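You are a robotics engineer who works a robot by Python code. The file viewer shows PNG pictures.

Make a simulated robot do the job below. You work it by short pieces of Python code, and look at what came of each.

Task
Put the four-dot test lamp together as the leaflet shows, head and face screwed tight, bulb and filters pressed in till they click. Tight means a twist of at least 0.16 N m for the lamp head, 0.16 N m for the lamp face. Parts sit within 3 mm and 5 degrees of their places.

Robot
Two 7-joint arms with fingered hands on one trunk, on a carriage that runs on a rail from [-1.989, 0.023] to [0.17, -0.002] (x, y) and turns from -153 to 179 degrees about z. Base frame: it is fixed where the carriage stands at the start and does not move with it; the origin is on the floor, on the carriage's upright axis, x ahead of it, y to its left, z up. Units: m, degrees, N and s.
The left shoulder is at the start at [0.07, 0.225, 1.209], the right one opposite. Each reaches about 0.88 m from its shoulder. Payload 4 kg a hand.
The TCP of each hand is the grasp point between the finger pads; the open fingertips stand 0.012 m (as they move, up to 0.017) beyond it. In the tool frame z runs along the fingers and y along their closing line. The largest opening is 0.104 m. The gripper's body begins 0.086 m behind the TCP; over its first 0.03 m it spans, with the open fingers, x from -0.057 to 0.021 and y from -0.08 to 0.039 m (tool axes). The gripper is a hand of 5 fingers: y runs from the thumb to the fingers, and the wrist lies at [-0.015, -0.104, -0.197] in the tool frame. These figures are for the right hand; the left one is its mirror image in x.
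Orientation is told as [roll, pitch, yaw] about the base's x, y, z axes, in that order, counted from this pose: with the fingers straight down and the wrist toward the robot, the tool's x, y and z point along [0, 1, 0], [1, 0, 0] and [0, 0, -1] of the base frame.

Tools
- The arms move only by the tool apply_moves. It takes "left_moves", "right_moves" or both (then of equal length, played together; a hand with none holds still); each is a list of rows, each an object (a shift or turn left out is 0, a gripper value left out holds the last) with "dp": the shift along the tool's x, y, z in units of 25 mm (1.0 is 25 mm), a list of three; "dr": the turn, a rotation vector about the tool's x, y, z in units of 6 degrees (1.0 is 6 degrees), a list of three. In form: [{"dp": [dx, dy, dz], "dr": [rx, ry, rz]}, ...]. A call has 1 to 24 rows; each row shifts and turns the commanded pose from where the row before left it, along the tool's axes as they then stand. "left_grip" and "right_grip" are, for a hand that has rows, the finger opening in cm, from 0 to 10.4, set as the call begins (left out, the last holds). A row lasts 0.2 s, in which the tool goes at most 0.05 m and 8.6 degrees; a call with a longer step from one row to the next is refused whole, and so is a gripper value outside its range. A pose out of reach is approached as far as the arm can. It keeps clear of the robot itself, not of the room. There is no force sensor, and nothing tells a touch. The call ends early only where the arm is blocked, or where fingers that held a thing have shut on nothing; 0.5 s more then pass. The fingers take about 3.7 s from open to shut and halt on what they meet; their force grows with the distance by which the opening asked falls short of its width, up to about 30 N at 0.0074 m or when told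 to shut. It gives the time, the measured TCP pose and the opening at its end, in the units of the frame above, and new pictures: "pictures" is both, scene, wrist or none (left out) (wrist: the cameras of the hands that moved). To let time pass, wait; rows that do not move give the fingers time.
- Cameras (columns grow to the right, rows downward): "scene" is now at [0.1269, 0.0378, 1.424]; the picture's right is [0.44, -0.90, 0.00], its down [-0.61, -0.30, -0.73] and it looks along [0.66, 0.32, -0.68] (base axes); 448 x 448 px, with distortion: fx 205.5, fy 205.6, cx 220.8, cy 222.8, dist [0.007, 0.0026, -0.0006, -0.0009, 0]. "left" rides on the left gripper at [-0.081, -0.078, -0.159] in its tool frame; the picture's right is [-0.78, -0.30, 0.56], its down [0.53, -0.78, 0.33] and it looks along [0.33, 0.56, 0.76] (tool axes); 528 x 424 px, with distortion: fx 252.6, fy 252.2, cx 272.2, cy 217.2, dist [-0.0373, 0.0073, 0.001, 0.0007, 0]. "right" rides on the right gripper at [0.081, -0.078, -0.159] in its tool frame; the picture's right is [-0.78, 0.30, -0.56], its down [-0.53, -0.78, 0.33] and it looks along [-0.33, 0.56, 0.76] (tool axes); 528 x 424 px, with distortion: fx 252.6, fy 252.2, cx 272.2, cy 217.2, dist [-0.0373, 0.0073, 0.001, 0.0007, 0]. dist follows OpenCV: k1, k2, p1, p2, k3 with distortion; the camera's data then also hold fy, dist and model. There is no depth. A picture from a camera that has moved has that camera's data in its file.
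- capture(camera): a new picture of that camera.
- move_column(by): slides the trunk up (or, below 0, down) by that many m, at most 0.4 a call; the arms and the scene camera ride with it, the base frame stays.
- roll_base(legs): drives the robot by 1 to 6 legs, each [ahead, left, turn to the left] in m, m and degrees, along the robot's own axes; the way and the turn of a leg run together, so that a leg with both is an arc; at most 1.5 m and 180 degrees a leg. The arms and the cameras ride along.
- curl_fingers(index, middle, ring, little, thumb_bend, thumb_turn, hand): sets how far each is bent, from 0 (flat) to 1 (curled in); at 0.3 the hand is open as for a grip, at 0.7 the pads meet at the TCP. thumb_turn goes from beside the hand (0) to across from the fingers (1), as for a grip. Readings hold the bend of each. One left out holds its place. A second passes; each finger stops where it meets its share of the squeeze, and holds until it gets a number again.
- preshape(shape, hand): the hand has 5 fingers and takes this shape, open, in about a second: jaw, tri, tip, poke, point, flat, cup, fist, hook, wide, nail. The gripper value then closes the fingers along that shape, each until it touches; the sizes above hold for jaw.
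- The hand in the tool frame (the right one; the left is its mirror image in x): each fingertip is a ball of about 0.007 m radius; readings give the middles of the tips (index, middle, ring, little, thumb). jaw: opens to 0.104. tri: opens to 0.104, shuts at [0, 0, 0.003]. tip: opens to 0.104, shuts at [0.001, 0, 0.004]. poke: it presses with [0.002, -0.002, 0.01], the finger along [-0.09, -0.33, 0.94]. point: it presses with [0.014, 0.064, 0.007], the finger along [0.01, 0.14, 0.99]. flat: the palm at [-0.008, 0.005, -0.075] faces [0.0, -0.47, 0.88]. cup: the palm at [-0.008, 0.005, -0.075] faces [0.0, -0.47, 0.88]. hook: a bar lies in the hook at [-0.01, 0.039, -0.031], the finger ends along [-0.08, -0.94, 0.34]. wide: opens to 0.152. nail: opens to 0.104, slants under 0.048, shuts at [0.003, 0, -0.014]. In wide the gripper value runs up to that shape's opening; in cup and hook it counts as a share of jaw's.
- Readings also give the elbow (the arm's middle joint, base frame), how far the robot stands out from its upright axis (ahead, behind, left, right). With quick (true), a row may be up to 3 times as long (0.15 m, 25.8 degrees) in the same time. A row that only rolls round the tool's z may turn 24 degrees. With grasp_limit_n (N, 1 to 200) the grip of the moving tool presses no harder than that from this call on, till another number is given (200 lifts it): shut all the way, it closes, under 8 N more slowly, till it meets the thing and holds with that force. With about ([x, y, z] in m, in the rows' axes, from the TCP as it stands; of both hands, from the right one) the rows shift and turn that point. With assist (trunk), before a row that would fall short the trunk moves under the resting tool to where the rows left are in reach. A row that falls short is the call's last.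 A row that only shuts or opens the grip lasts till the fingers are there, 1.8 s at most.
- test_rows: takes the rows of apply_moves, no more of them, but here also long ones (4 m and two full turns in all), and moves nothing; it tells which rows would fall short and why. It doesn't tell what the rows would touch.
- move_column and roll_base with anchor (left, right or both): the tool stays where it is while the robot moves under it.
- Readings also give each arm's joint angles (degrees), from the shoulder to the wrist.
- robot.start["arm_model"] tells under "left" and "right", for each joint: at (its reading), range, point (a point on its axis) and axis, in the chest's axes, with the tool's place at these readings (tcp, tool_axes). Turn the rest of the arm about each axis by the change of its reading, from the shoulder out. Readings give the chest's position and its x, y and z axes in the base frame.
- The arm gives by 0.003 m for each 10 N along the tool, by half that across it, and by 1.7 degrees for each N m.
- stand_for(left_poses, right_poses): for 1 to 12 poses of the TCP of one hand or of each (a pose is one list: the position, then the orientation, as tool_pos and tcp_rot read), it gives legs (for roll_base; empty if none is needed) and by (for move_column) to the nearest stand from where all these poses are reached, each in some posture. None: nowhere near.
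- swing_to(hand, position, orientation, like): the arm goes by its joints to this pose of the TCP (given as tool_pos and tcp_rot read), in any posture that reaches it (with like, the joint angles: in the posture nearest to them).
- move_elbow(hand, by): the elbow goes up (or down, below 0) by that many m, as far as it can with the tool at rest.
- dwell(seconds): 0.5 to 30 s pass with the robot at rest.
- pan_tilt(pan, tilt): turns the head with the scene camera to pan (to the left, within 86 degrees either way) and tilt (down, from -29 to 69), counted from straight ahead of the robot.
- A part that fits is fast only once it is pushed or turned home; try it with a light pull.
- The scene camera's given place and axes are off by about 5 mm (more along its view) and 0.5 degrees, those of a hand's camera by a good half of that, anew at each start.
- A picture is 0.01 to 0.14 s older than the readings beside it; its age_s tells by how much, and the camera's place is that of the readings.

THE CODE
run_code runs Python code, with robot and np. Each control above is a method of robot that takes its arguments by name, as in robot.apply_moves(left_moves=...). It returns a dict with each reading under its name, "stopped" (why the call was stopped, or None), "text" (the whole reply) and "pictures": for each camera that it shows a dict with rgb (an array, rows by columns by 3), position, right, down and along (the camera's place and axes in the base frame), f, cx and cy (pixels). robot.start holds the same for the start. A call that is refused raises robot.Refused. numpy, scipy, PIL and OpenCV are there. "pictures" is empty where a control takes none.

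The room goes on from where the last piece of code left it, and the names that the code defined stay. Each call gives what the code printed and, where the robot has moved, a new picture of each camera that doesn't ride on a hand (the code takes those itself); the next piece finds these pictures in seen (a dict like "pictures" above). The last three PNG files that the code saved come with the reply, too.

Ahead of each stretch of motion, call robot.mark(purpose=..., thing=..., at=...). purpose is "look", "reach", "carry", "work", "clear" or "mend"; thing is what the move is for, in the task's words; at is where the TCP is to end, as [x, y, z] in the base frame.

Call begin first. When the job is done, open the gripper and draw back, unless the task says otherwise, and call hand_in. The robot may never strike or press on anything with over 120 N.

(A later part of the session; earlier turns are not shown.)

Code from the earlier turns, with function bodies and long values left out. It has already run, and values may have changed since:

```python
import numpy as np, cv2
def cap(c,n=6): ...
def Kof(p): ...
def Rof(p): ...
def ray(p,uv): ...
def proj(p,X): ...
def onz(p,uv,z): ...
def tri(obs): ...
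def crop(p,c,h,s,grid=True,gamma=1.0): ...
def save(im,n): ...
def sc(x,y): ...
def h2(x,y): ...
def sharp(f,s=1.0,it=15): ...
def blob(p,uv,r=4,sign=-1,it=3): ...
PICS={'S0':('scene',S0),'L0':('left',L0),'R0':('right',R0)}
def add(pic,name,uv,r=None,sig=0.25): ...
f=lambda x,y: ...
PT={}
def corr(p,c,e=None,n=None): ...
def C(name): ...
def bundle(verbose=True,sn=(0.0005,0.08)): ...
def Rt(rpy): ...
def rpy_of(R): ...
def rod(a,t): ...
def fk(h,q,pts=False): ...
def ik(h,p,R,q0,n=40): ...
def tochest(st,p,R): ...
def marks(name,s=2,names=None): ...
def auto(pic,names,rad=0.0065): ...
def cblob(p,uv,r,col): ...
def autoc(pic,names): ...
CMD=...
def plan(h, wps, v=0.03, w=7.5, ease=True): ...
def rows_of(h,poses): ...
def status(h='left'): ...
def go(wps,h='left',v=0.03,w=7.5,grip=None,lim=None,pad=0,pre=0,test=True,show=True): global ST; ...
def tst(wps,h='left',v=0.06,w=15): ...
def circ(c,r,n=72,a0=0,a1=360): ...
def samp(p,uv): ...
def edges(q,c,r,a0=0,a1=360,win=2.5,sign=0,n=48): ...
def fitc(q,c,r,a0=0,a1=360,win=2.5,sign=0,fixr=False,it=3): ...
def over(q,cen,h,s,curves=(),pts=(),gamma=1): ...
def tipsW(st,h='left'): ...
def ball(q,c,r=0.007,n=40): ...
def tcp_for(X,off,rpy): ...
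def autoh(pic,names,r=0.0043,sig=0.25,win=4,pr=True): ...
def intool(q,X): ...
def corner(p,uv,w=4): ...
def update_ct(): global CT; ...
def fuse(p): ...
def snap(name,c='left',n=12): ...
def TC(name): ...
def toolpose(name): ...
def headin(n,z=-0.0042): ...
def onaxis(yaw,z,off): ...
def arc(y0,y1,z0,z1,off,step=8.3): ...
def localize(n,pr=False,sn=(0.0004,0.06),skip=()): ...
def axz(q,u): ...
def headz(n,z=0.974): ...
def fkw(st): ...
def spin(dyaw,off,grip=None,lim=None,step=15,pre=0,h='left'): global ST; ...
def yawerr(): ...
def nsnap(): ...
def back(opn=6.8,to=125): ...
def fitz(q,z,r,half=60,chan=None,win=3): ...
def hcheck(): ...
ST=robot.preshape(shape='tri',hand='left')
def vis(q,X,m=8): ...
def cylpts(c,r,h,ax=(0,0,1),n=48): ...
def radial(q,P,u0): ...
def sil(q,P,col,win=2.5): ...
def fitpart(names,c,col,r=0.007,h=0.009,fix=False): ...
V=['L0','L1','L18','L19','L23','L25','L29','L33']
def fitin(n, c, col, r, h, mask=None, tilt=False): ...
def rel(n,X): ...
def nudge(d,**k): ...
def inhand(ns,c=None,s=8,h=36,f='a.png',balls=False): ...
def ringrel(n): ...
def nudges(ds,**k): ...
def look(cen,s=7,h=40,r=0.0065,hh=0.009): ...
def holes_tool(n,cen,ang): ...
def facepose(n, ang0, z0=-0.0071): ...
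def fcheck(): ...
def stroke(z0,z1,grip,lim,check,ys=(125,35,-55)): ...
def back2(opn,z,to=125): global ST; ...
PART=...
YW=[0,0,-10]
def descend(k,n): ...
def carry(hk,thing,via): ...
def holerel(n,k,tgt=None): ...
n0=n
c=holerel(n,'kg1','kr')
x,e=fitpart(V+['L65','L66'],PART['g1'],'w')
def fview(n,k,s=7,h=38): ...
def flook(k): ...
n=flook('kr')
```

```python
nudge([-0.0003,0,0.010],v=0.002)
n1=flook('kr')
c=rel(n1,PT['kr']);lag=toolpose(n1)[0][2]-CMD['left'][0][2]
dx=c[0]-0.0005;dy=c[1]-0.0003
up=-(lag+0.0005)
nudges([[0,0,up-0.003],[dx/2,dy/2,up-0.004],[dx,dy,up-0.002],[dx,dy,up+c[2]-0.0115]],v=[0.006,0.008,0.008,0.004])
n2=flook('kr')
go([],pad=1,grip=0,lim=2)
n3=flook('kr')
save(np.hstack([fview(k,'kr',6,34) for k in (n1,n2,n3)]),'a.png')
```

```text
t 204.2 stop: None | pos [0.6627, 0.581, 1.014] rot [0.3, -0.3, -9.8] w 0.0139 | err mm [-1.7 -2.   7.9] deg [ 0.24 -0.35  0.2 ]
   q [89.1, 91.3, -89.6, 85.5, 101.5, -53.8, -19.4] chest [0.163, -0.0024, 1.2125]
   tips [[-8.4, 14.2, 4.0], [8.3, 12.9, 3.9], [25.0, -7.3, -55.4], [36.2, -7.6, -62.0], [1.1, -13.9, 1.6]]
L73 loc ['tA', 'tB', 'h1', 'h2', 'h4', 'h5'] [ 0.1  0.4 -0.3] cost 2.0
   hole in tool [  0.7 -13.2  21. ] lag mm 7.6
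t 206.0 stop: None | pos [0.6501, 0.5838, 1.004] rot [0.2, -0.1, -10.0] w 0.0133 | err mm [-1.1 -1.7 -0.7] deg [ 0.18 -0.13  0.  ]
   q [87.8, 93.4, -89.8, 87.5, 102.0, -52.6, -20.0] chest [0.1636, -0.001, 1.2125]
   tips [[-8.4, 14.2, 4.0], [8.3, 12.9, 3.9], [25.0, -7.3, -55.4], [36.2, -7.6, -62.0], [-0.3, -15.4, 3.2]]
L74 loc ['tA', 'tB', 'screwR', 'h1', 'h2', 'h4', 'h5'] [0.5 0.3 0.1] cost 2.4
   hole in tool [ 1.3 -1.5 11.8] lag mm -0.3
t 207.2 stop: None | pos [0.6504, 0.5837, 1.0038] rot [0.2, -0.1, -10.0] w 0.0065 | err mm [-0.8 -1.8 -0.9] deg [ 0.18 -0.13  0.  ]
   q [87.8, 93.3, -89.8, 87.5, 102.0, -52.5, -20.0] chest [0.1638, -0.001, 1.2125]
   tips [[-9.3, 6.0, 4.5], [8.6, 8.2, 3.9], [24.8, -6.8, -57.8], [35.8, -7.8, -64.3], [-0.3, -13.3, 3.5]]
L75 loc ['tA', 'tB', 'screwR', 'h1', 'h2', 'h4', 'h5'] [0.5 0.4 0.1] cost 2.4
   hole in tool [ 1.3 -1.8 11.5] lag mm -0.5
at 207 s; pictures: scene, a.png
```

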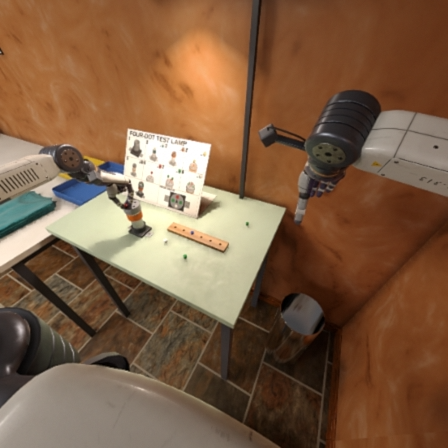

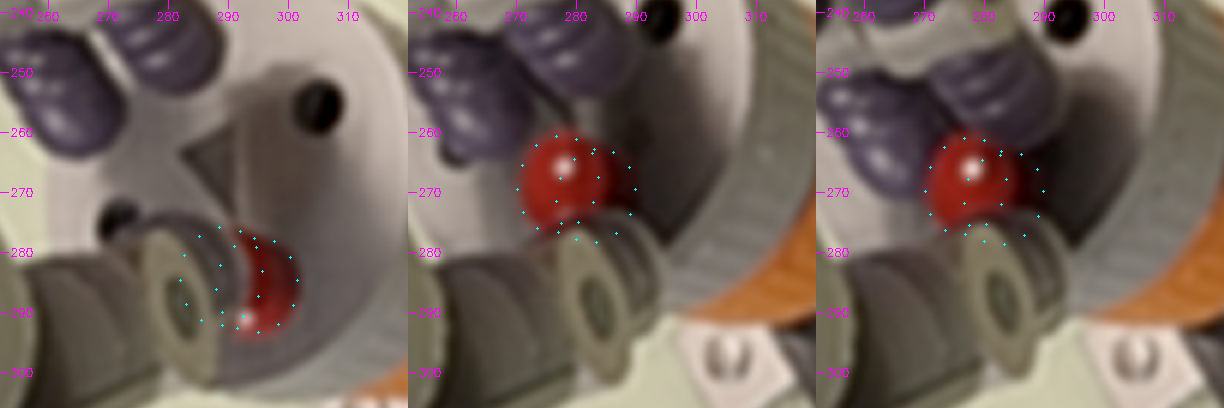

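```python
nudge([0,0,-0.0045],v=0.0015)
n4=flook('kr')
save(np.hstack([fview(k,'kr',8,34) for k in (n3,n4)]),'a.png')
```

```text
t 208.2 stop: None | pos [0.6507, 0.5854, 1.0084] rot [0.2, -0.1, -9.9] w 0.0047 | err mm [-0.5 -0.1 -0.8] deg [ 0.18 -0.13  0.1 ]
   q [88.1, 93.5, -89.2, 87.4, 101.9, -53.5, -19.9] chest [0.164, -0.0009, 1.2125]
   tips [[-7.7, 5.1, 3.4], [9.0, 5.9, 3.8], [25.3, -7.7, -59.3], [35.8, -6.9, -64.8], [-0.2, -12.5, 2.5]]
L76 loc ['tA', 'tB', 'screwR', 'h1', 'h2', 'h4', 'h5'] [0.4 0.1 0.1] cost 1.3
   hole in tool [-0.  -1.2 16.5] lag mm -0.1
at 208 s; pictures: scene, a.png
```

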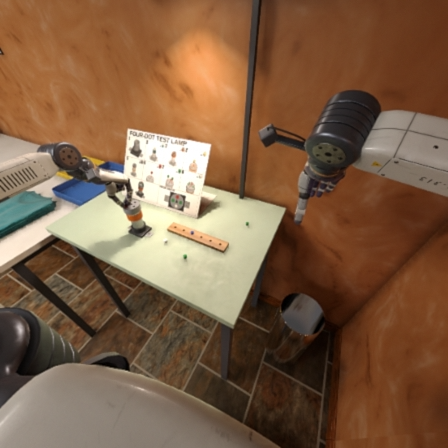

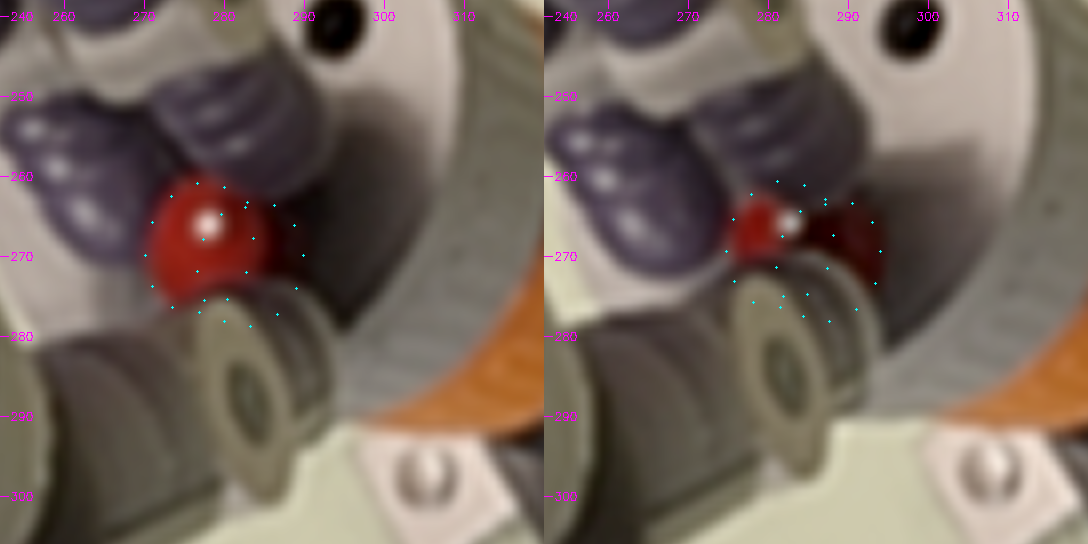

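```python
for k in PART: PART[k][2]=0.8710
PART['g1'][:2]=[0.6314,0.3463]
CMD['left'][0]=CMD['left'][0]+[-0.0005,-0.0005,-0.0003]
def fetch(k,thing,via):
    p0=CMD['left'][0].copy();g=tcp_for(PART[k],[0.0005,0.0005,0.032],YW)
    robot.mark(purpose='reach',thing=thing,at=[g[0],g[1],0.878])
    W=[(p0+[0,0,0.016],YW)]+[(v,YW) for v in via]+[(g+[0,0.002,0.02],YW),(g,YW)]
    tst(W)
    go(W,grip=2.8,lim=200,v=[0.008]+[0.032]*len(via)+[0.03,0.01])
    n=nsnap();localize(n);return n
n=fetch('g1','green filter',[[0.645,0.50,1.02]])
c=rel(n,PART['g1']);c2,_,e=fitin(n,c,'g',0.0061,0.009);print(c,c2,e);save(marks(n),'b.png')
GO=np.array([0.0005,0.0003,0.0068])
if np.linalg.norm(c-c2)<0.0015 and e<0.4: npre,cpre=descend('g1',n)
```

```text
every row is in reach
left fingertips at the last pose, as now bent (base frame): [[0.635, 0.337, 0.899], [0.639, 0.354, 0.899], [0.628, 0.372, 0.962], [0.63, 0.383, 0.968], [0.619, 0.348, 0.901]]
t 211.6 stop: None | pos [0.6299, 0.3461, 0.9038] rot [0.2, -0.1, -10.0] w 0.0272 | err mm [-0.9  0.2  0.8] deg [ 0.18 -0.13  0.  ]
   q [81.1, 84.4, -102.5, 122.8, 50.4, -42.9, 45.5] chest [0.164, -0.0009, 1.2123]
   tips [[-9.1, 20.6, 4.0], [9.3, 21.4, 4.5], [24.5, -7.0, -56.0], [35.9, -7.9, -62.4], [-0.3, -21.5, 2.7]]
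L77 loc ['h5', 'h6'] [-0.1 -0.3 -0.1] cost 0.7
[0.0007 0.0009 0.0321] [0.0011 0.0005 0.0321] 0.18062434802956442
seen [0.0011 0.0005 0.0321] 0.18062434802956442
t 212.5 stop: None | pos [0.6316, 0.3459, 0.8776] rot [0.2, -0.1, -9.9] w 0.0241 | err mm [ 0.5 -0.6 -0.1] deg [ 0.18 -0.13  0.1 ]
   q [77.9, 82.9, -103.7, 120.8, 45.6, -39.8, 48.9] chest [0.1639, -0.0009, 1.2123]
   tips [[-8.0, 17.2, 4.4], [8.9, 19.0, 4.1], [25.4, -7.1, -54.7], [35.9, -7.9, -62.4], [0.3, -18.9, 2.9]]
L78 loc ['h5', 'h6'] [-0.1  0.1 -0.1] cost 0.2
pred [-0.0003  0.0006  0.0062] seen [0.0001 0.0011 0.0062] 0.22944581746195314
at 213 s; pictures: scene, b.png, a.png
```

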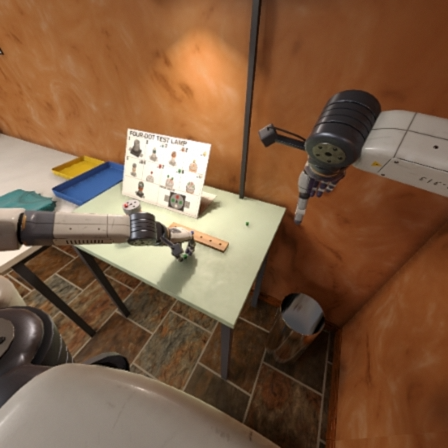

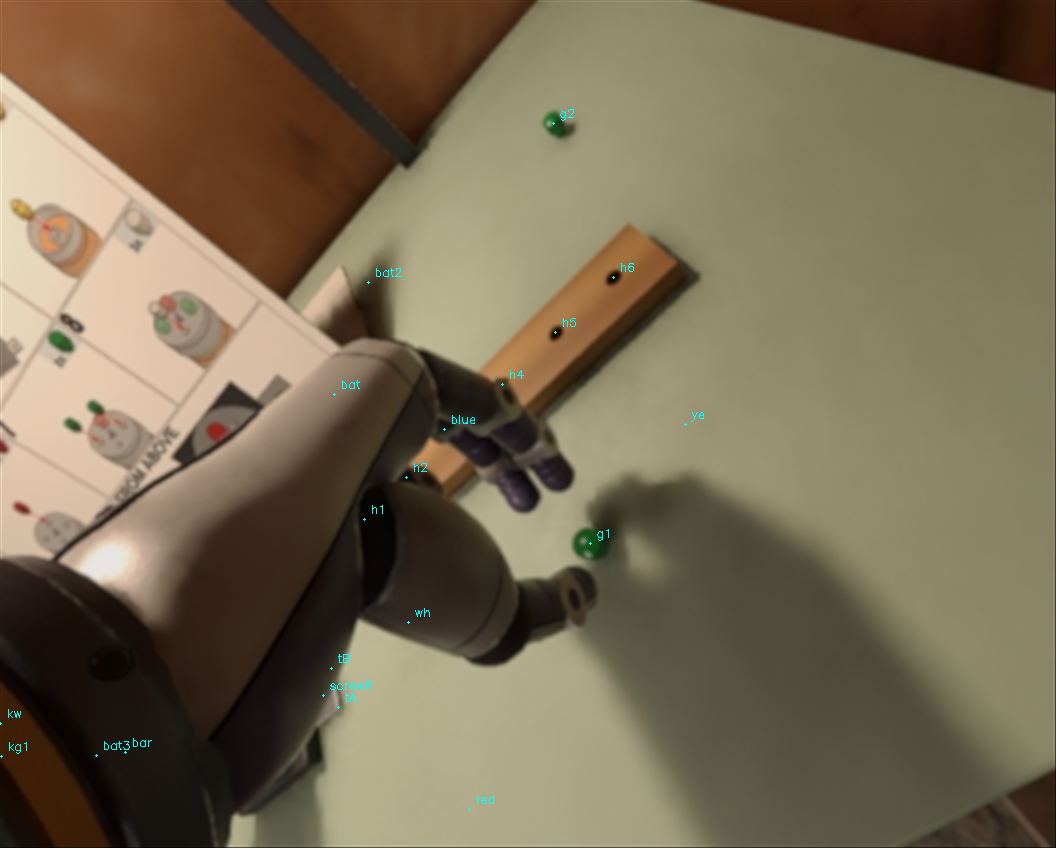

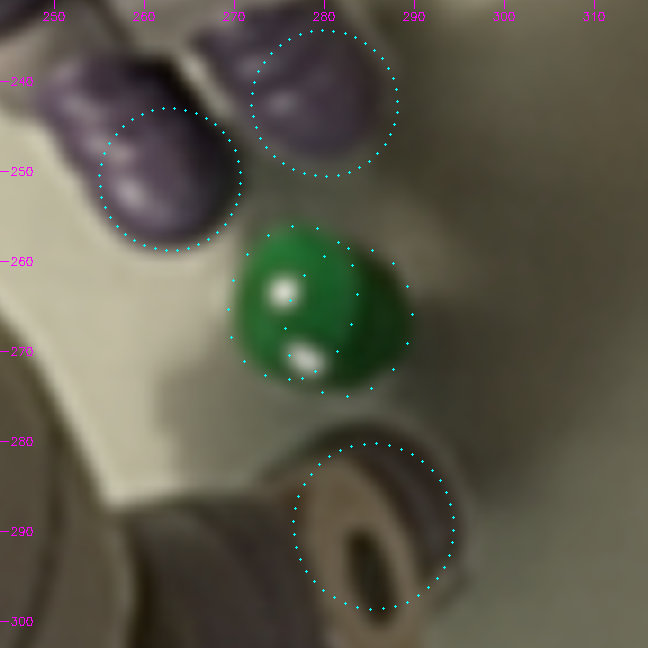

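```python
nudge([-0.0003,0.0004,-0.0007],grip=0,lim=6,pad=5)
n=nsnap();localize(n);c=rel(n,PART['g1']);print(c);ngr=n;zg=c[2]
inhand([npre,n],np.array([0.0005,0.0004,c[2]]),s=9)
```

```text
t 214.9 stop: None | pos [0.6316, 0.3462, 0.8794] rot [0.2, -0.1, -10.0] w 0.005 | err mm [0.1 0.1 1. ] deg [ 0.18 -0.13  0.  ]
   q [78.0, 82.8, -103.6, 120.9, 45.7, -40.0, 48.9] chest [0.1638, -0.001, 1.2123]
   tips [[-7.7, 7.4, 4.5], [8.2, 10.3, 4.4], [24.5, -5.5, -62.0], [35.7, -6.0, -67.6], [-0.5, -12.3, 3.0]]
L79 loc ['h5', 'h6'] [-0.1 -0.2 -0.1] cost 0.4
[0.0006 0.0002 0.0076]
at 215 s; pictures: scene, a.png
```

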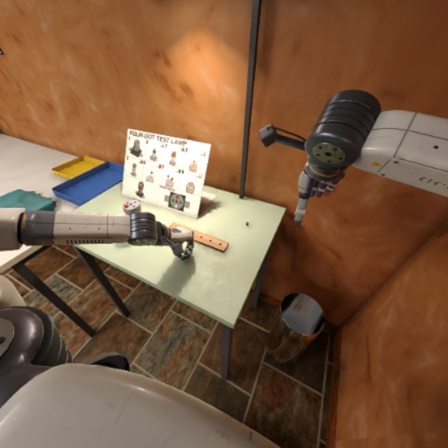

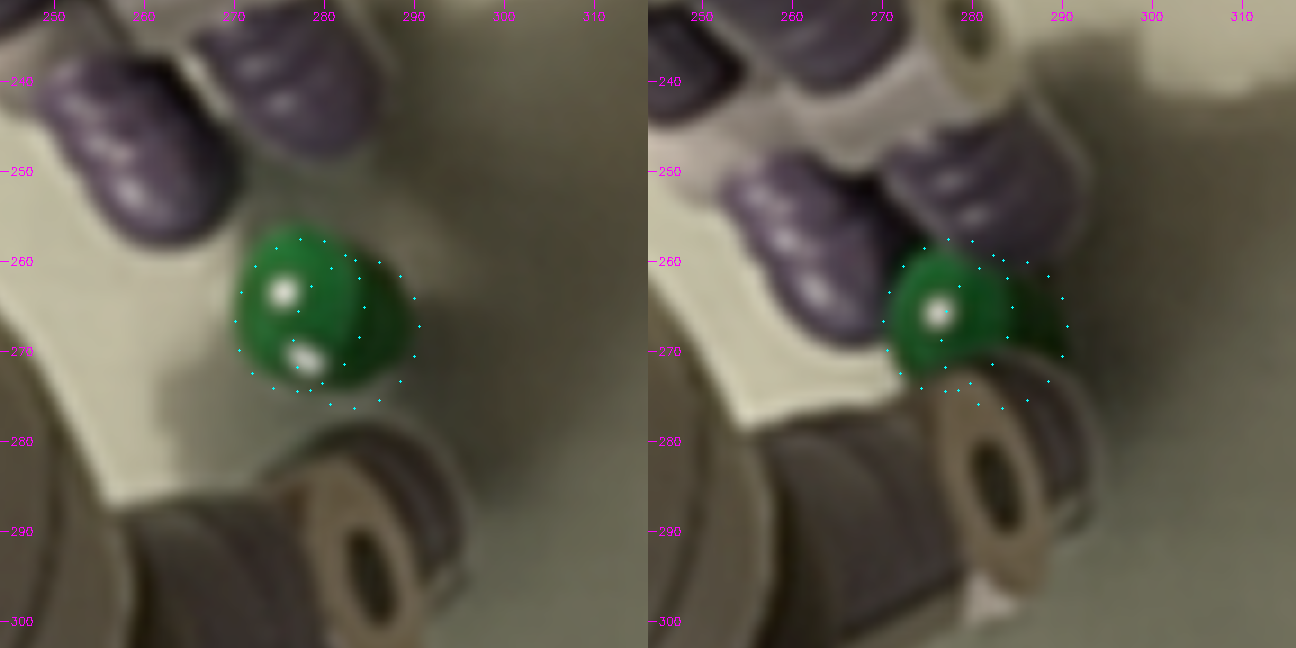

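```python
n=carry('kg2','green filter',[[0.655,0.50,1.02]])
inhand([ngr,n],np.array([0.0008,-0.0002,zg]),s=9)
```

```text
t 218.3 stop: None | pos [0.6656, 0.5991, 1.0314] rot [0.2, -0.1, -10.0] w 0.005 | err mm [-2.  -0.2 -1.2] deg [ 0.18 -0.13  0.  ]
   q [87.9, 90.1, -84.9, 81.5, 102.6, -58.0, -22.0] chest [0.1639, -0.0008, 1.2123]
   tips [[-7.7, 7.4, 4.5], [8.2, 10.3, 4.4], [24.5, -5.5, -62.0], [35.7, -6.0, -67.6], [-0.5, -12.3, 3.0]]
L80 loc ['tA', 'tB', 'h1', 'h2', 'h4', 'h5'] [ 0.6 -0.2  0.2] cost 3.1
at 218 s; pictures: scene, b.png, a.png
```

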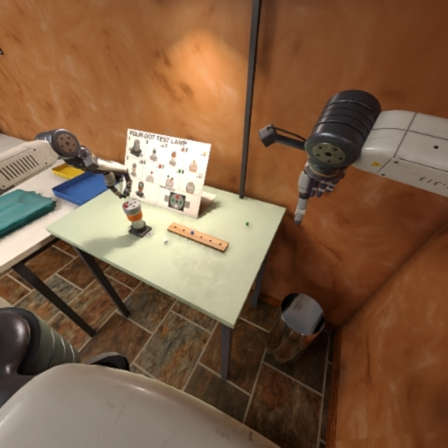

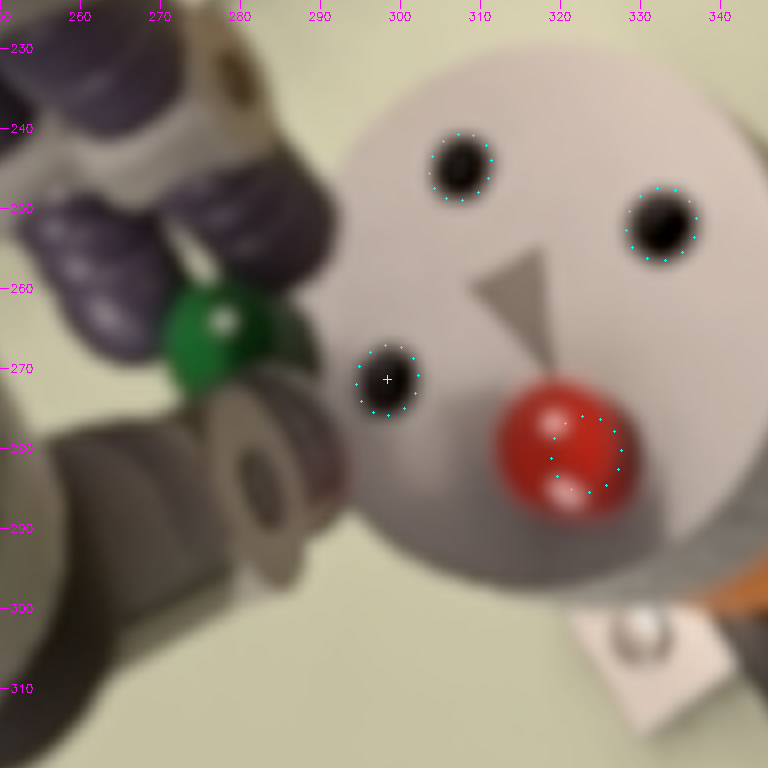

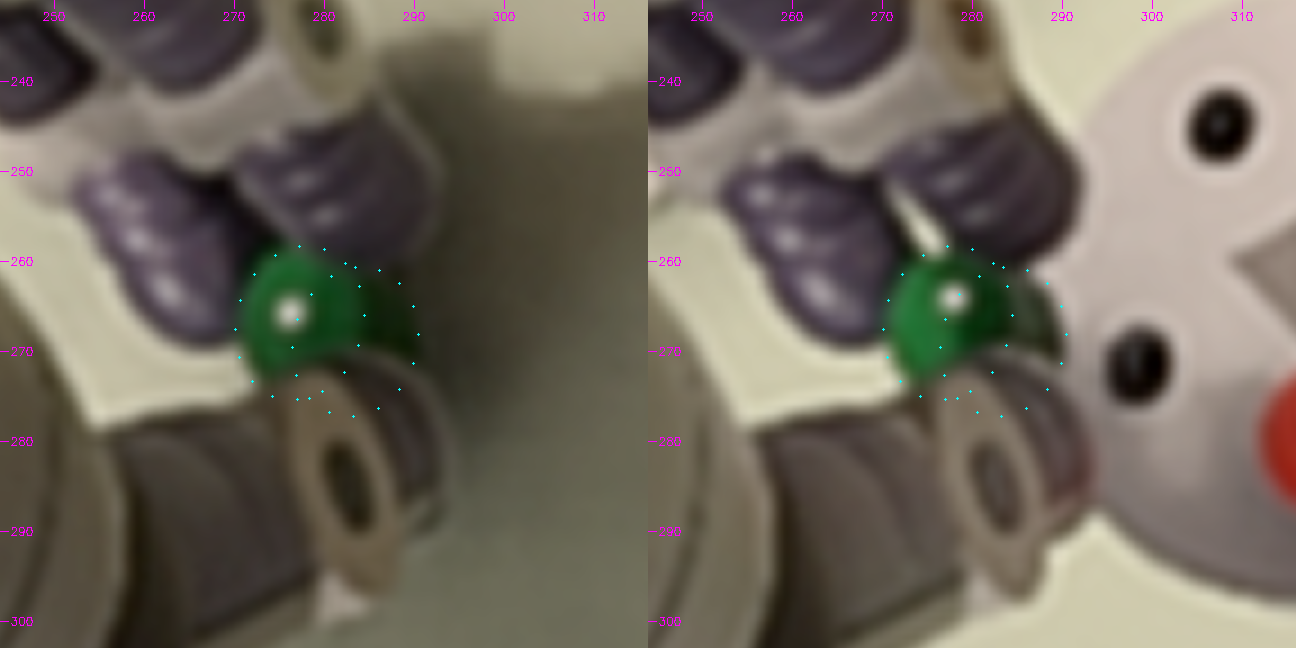

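```python
c=holerel(n,'kg2');holerel(n,'kw');holerel(n,'kg1')
BO=np.array([0.0010,-0.0004,zg+0.0138])
nudge(c-BO,v=0.007)
n0=n;n=nsnap();localize(n);c=(holerel(n,'kg1','kg2')+holerel(n,'kw','kg2'))/2;print(c)
inhand([n0,n],np.array([0.0008,-0.0002,zg]),s=9)
```

```text
kg2 pred [ 1.1  2.7 39.2] seen [ 1.   2.6 39.2] 3.66 0.08
   kw pred [-16.6  20.2  39.2] seen [-16.6  20.   39.2] 3.56 0.01
   kg1 pred [-34.1   2.6  39.1] seen [-34.    2.4  39.1] 3.66 0.0
t 219.4 stop: None | pos [0.6711, 0.5988, 1.015] rot [0.2, -0.1, -10.0] w 0.005 | err mm [0.6 0.  0.2] deg [ 0.18 -0.13  0.  ]
   q [86.0, 89.6, -86.0, 80.9, 103.4, -55.1, -22.8] chest [0.1639, -0.0009, 1.2123]
   tips [[-7.7, 7.4, 4.5], [8.2, 10.3, 4.4], [24.5, -5.5, -62.0], [35.7, -6.0, -67.6], [-0.5, -12.3, 3.0]]
L81 loc ['tA', 'tB', 'screwR', 'h1', 'h2', 'h4'] [-0.1 -0.  -0.3] cost 1.4
   kg1 pred [-34.5  -1.8  21.9] seen [-34.4  -1.4  21.9] 3.75 0.04
   kw pred [-17.   15.7  22. ] seen [-17.   16.1  22. ] 3.6 0.05
[ 0.0007 -0.0013  0.0221]
at 219 s; pictures: scene, a.png
```

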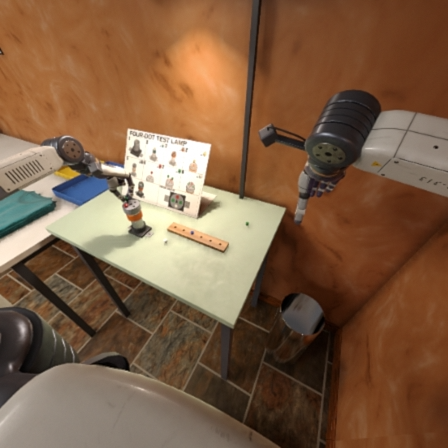

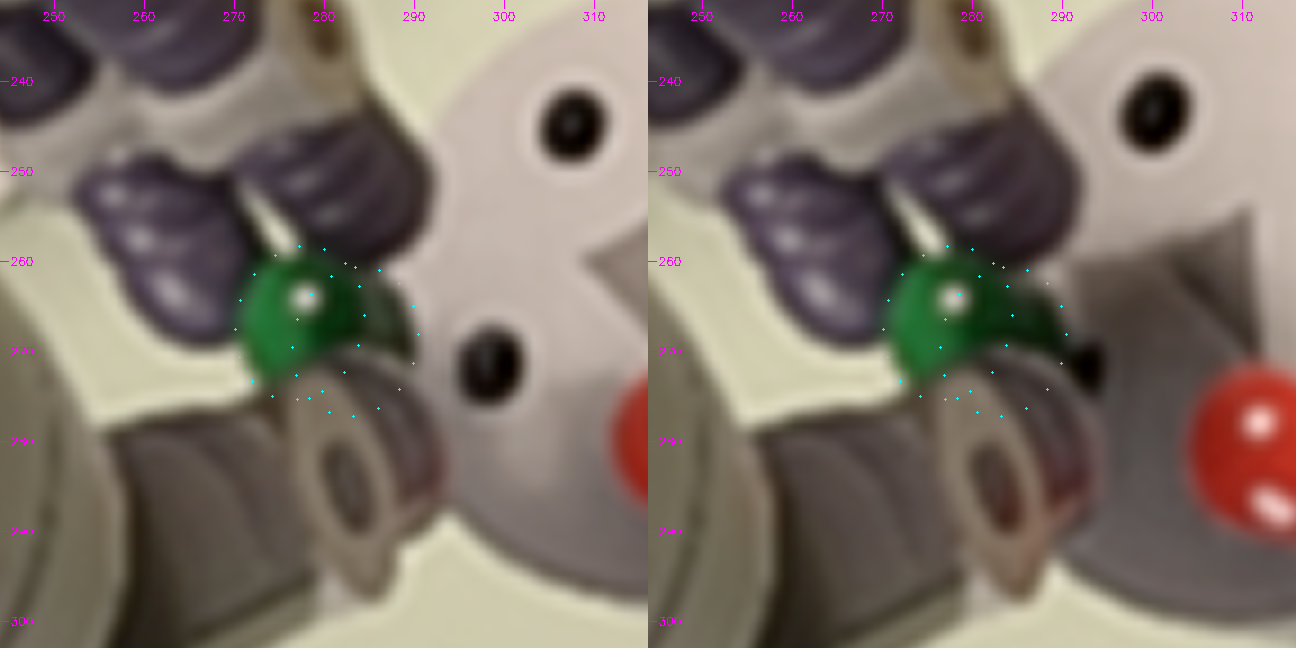

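```python
d=c-BO
nudges([[d[0],d[1],0.0015],[d[0],d[1],0.007]],v=0.002)
n0=n;n=nsnap();localize(n);c=(holerel(n,'kg1','kg2')+holerel(n,'kw','kg2'))/2;print(c)
inhand([n0,n],np.array([0.0008,-0.0002,zg]),s=9)
```

```text
t 220.5 stop: None | pos [0.6703, 0.5982, 1.0073] rot [0.2, -0.1, -10.0] w 0.0033 | err mm [ 0.7 -0.4 -0.5] deg [ 0.18 -0.13  0.  ]
   q [85.3, 89.8, -86.5, 81.2, 103.7, -53.9, -23.0] chest [0.1638, -0.0009, 1.2123]
   tips [[-7.7, 7.4, 4.5], [8.2, 10.3, 4.4], [24.6, -5.0, -63.5], [35.7, -6.0, -67.6], [0.0, -12.3, 2.9]]
L82 loc ['tA', 'tB', 'screwR', 'h1', 'h2', 'h4'] [-0.  -0.1  0.2] cost 0.4
   kg1 pred [-33.7  -0.3  14.7] seen [-33.8  -0.1  14.7] 3.72 0.02
   kw pred [-16.2  17.2  14.8] seen [-16.4  17.4  14.8] 3.64 0.01
[0.0012 0.     0.0148]
at 221 s; pictures: scene, a.png
```

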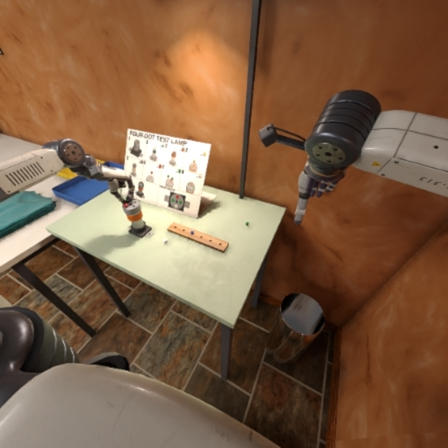

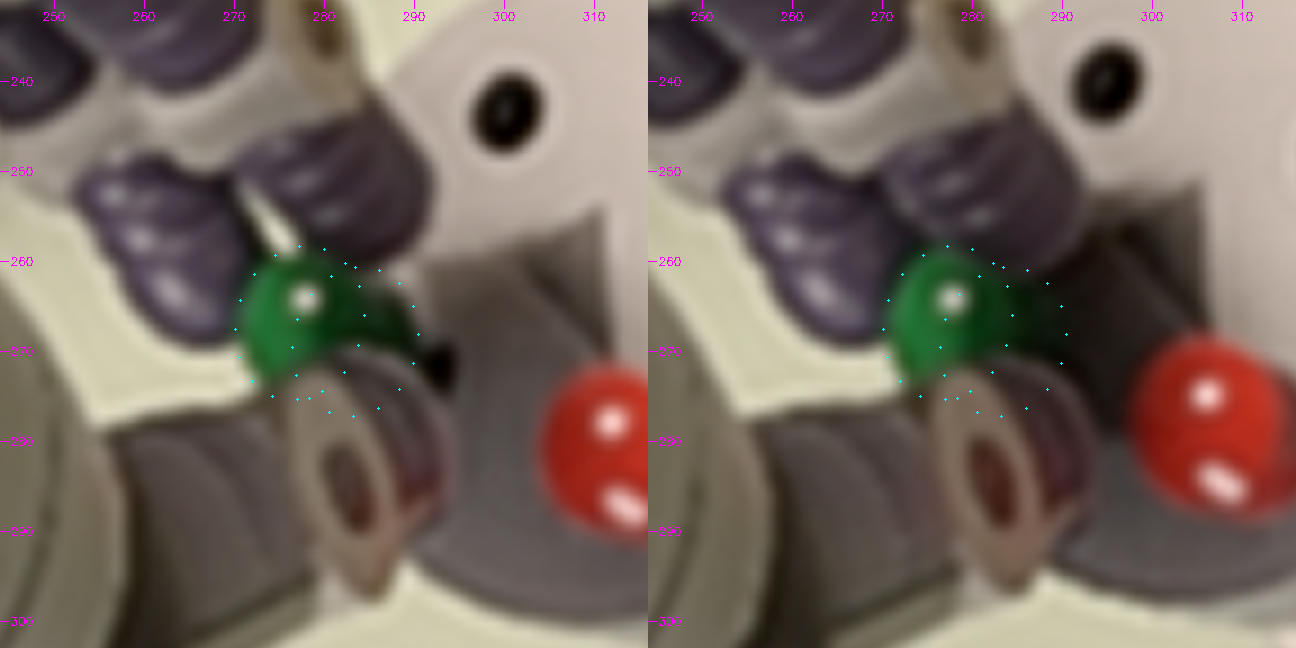

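```python
robot.mark(purpose='work',thing='green filter',at=(CMD['left'][0]-[0,0,0.003]).tolist())
nudge([0,0,0.007],v=0.0015,lim=9)
n0=n;n=flook('kg2')
save(np.hstack([fview(k,'kg2',8,34) for k in (n0,n)]),'a.png')
```

```text
t 222.0 stop: None | pos [0.668, 0.5991, 1.0044] rot [0.3, -0.2, -9.9] w 0.0044 | err mm [-1.6  0.5  3.6] deg [ 0.26 -0.25  0.1 ]
   q [84.7, 89.8, -86.7, 81.2, 104.0, -53.0, -23.3] chest [0.1631, -0.0014, 1.2124]
   tips [[-8.5, 6.1, 4.7], [9.1, 9.2, 4.5], [24.5, -3.9, -65.4], [37.2, -5.7, -70.4], [0.1, -11.3, 3.0]]
L83 loc ['tA', 'tB', 'screwR', 'h1', 'h2', 'h4'] [ 0.3 -0.3 -0.1] cost 1.6
   hole in tool [ 1.2  0.6 11.2] lag mm 3.0
at 222 s; pictures: scene, a.png
```

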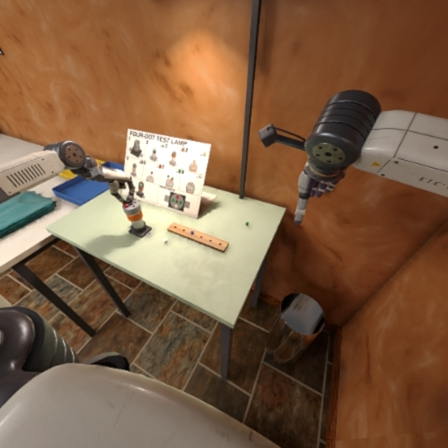

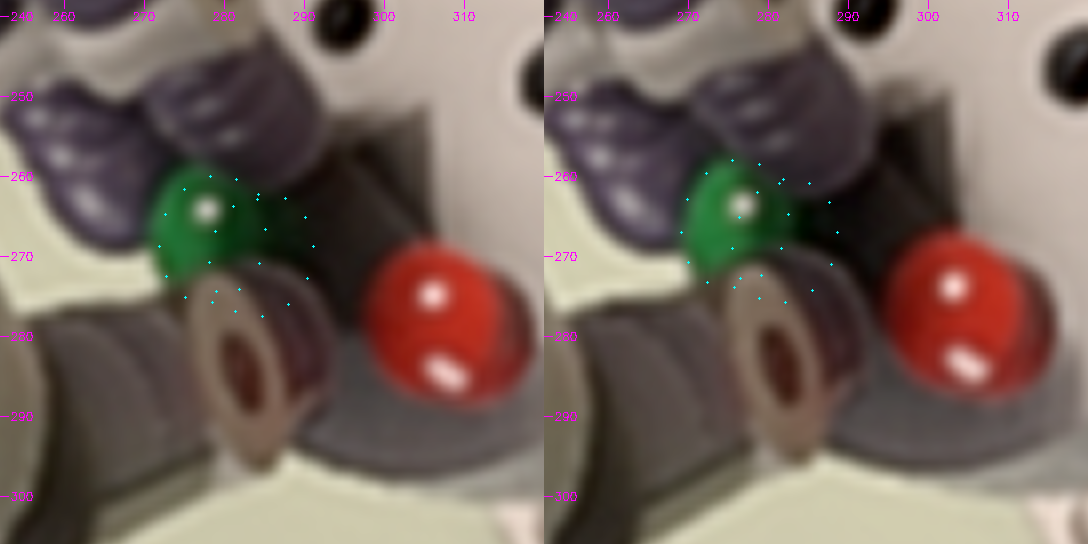

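```python
nudge([0,0,0.002],v=0.001,show=False)
n1=flook('kg2')
lag=toolpose(n1)[0][2]-CMD['left'][0][2]
nudges([[0,0,-lag],[0,0,-lag-0.004]],v=0.0015,lim=2,pre=1)
n2=flook('kg2')
save(np.hstack([fview(k,'kg2',8,34) for k in (n1,n2)]),'a.png')
```

```text
L84 loc ['tA', 'tB', 'screwR', 'h1', 'h2', 'h4'] [ 0.3 -0.3 -0.1] cost 2.0
   hole in tool [ 1.5  0.4 11. ] lag mm 4.8
t 224.7 stop: None | pos [0.671, 0.5986, 1.007] rot [0.1, 0.0, -9.9] w 0.0042 | err mm [ 1.4 -0.  -0.7] deg [ 0.1  -0.02  0.1 ]
   q [84.9, 89.7, -86.2, 81.1, 103.8, -53.8, -23.1] chest [0.1643, -0.001, 1.2121]
   tips [[-9.4, 8.3, 2.9], [8.2, 9.1, 3.8], [24.4, -6.7, -59.6], [37.1, -6.8, -65.6], [0.5, -12.1, 3.3]]
L85 loc ['tA', 'tB', 'screwR', 'h1', 'h2', 'h4'] [-0.2  0.2 -0. ] cost 0.9
   hole in tool [ 0.9 -1.1 14. ] lag mm -1.1
at 225 s; pictures: scene, a.png
```

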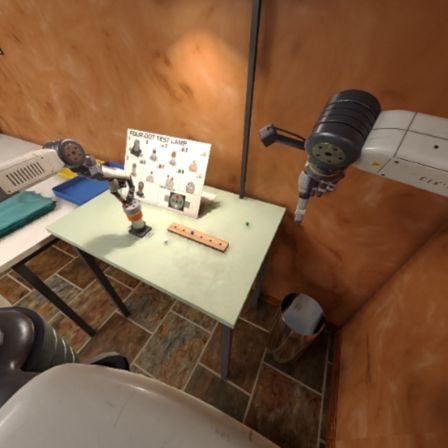

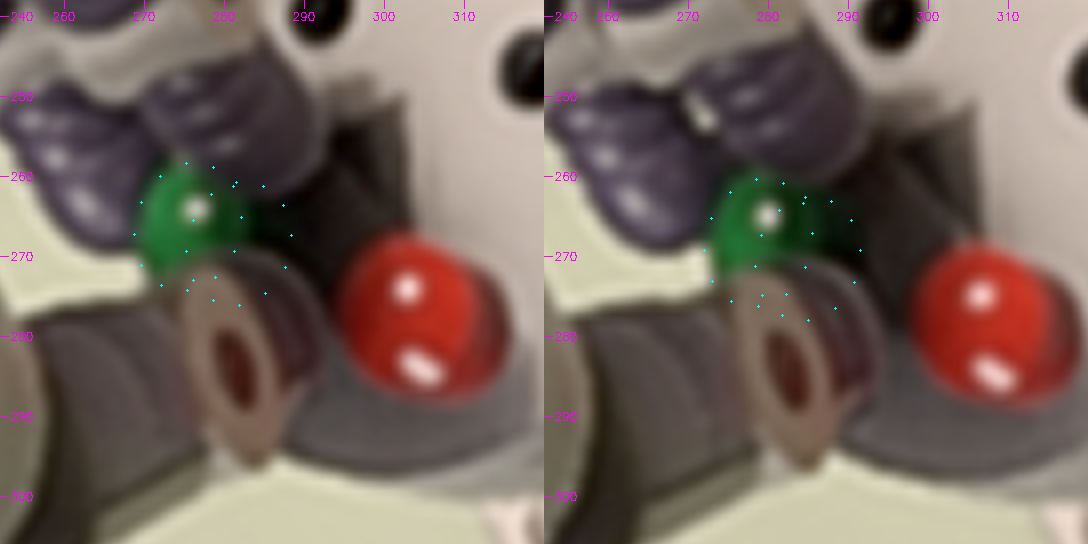

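```python
n=fetch('g2','green filter',[[0.72,0.42,1.02],[0.85,0.245,0.955]])
c=rel(n,PART['g2']);c2,_,e=fitin(n,c,'g',0.0061,0.009);print(c,c2,e);save(marks(n),'b.png')
```

```text
every row is in reach
left fingertips at the last pose, as now bent (base frame): [[0.892, 0.205, 0.901], [0.896, 0.221, 0.9], [0.884, 0.241, 0.964], [0.885, 0.253, 0.97], [0.874, 0.217, 0.901]]
t 229.4 stop: None | pos [0.885, 0.214, 0.9049] rot [0.2, 0.0, -9.9] w 0.0277 | err mm [ 0.9 -0.8  1.9] deg [ 0.2  -0.03  0.1 ]
   q [78.3, 36.5, -89.2, 70.8, 63.1, -48.4, 33.8] chest [0.1641, -0.0011, 1.2119]
   tips [[-7.6, 20.7, 4.5], [7.8, 20.9, 4.1], [25.2, -7.2, -55.9], [35.6, -8.3, -61.5], [-0.4, -22.7, 3.8]]
no landmarks
[ 0.0011 -0.0003  0.0341] [ 0.0015 -0.0002  0.0341] 0.2208996553645468
at 229 s; pictures: scene, b.png
```

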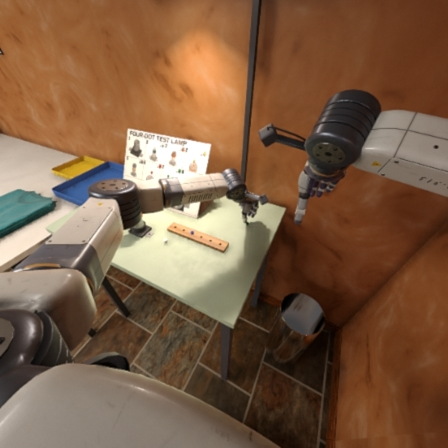

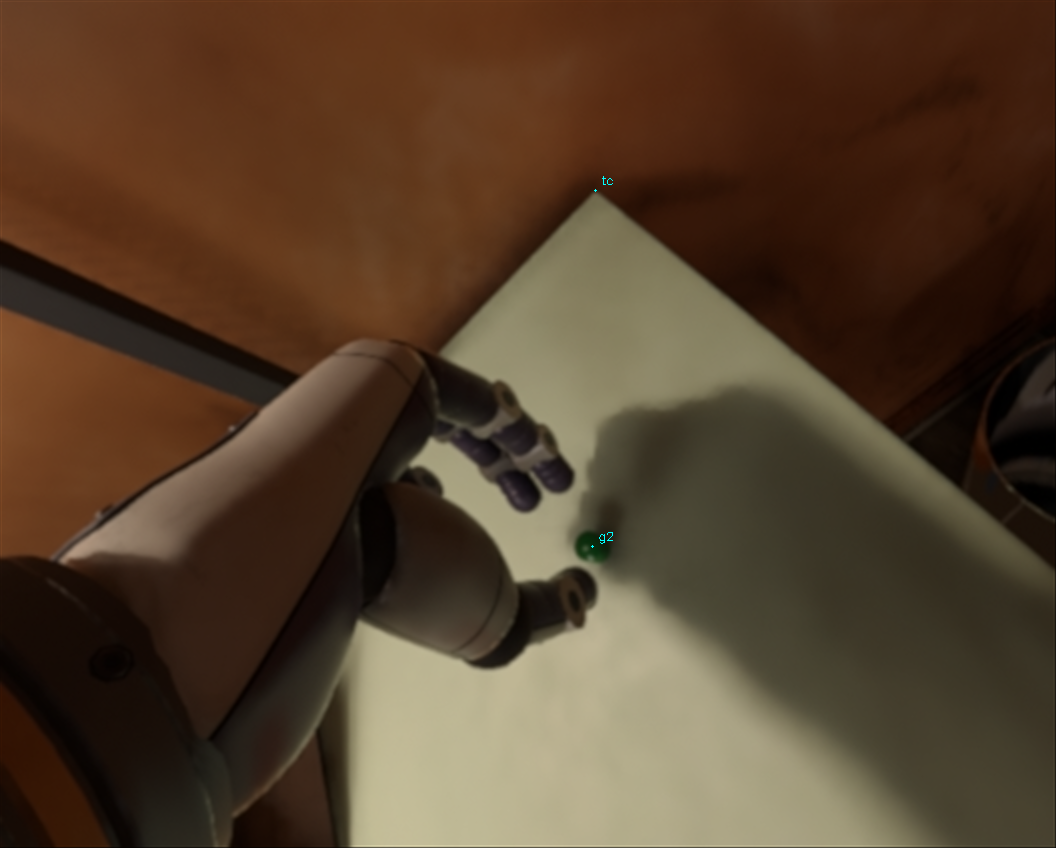

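```python
GO=np.array([0.0007,0.0,0.0074])
npre,cpre=descend('g2',n);print(fkw(PICS[n][1]['st'])[0],fkw(ST)[0])
```

```text
seen [ 0.0015 -0.0002  0.0341] 0.2208996553645468
t 230.4 stop: None | pos [0.8842, 0.2148, 0.8768] rot [0.1, 0.0, -9.9] w 0.021 | err mm [ 0.1 -0.8  0.5] deg [ 0.1  -0.02  0.1 ]
   q [76.8, 35.7, -91.3, 69.0, 62.5, -45.1, 34.6] chest [0.1633, -0.0022, 1.2109]
   tips [[-7.9, 18.6, 4.1], [7.8, 19.3, 4.6], [24.8, -7.2, -55.0], [35.6, -8.3, -61.5], [-0.7, -20.6, 2.7]]
no landmarks
pred [0.0002 0.0004 0.0057] seen [ 0.0004 -0.0001  0.0057] 0.13944026105805557
[0.8848 0.2137 0.9056] [0.8842 0.2145 0.8778]
at 230 s; pictures: scene, a.png
```

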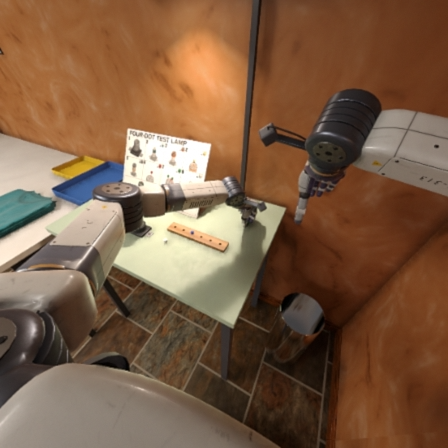

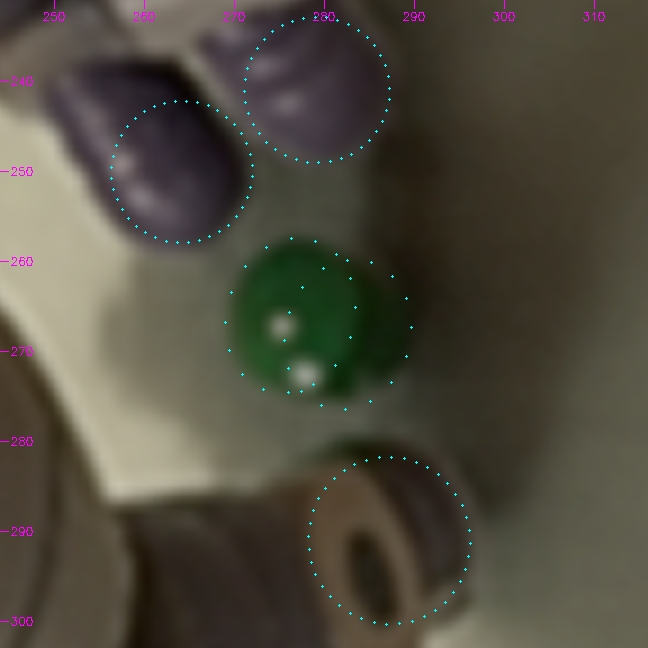

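```python
nudge([0,0,-0.0009],grip=0,lim=6,pad=5)
n=nsnap();c=rel(n,PART['g2']);print(c,fkw(ST)[0]);ngr=n;zg=c[2]
inhand([npre,n],np.array([0.0007,0.0,c[2]]),s=9)
```

```text
t 232.6 stop: None | pos [0.8852, 0.2137, 0.8772] rot [0.1, 0.0, -9.9] w 0.0047 | err mm [ 1.1 -1.9 -0. ] deg [ 0.1  -0.02  0.1 ]
   q [76.9, 35.8, -91.3, 69.2, 62.5, -45.2, 34.6] chest [0.1631, -0.0022, 1.2109]
   tips [[-8.0, 9.3, 4.2], [8.9, 10.8, 3.3], [25.4, -6.4, -63.9], [36.3, -6.0, -70.1], [-0.4, -10.0, 2.9]]
[0.0008 0.0001 0.007 ] [0.8839 0.2145 0.8789]
at 233 s; pictures: scene, a.png
```

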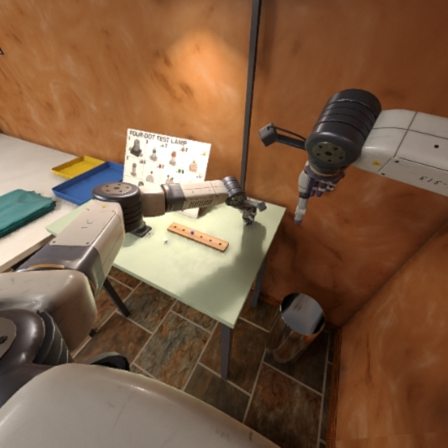

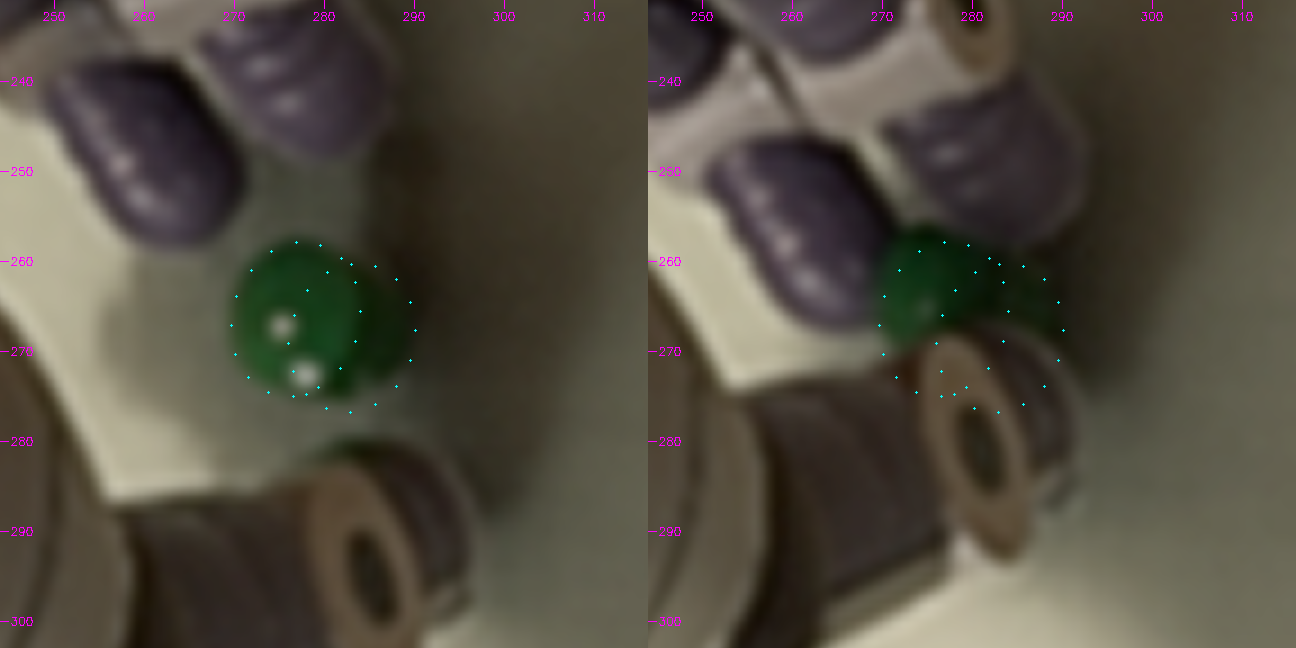

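```python
n=carry('kg1','green filter',[[0.85,0.245,0.95],[0.71,0.44,1.025]])
inhand(['L80',n],np.array([0.0010,0.0020,zg]),s=9)
```

```text
t 237.0 stop: None | pos [0.6606, 0.5665, 1.0329] rot [0.1, 0.0, -9.9] w 0.0037 | err mm [-0.9  1.8  0.3] deg [ 0.1  -0.02  0.1 ]
   q [82.0, 92.2, -79.3, 89.6, 99.2, -56.5, -15.0] chest [0.164, -0.0015, 1.213]
   tips [[-8.2, 9.3, 3.9], [8.7, 10.1, 3.7], [24.9, -3.4, -66.5], [37.2, -4.8, -71.1], [1.8, -10.2, 2.4]]
L89 loc ['tA', 'tB', 'screwR', 'h1', 'h2', 'h4', 'h5', 'h6'] [ 0.3 -0.4  0.2] cost 2.0
at 237 s; pictures: scene, b.png, a.png
```

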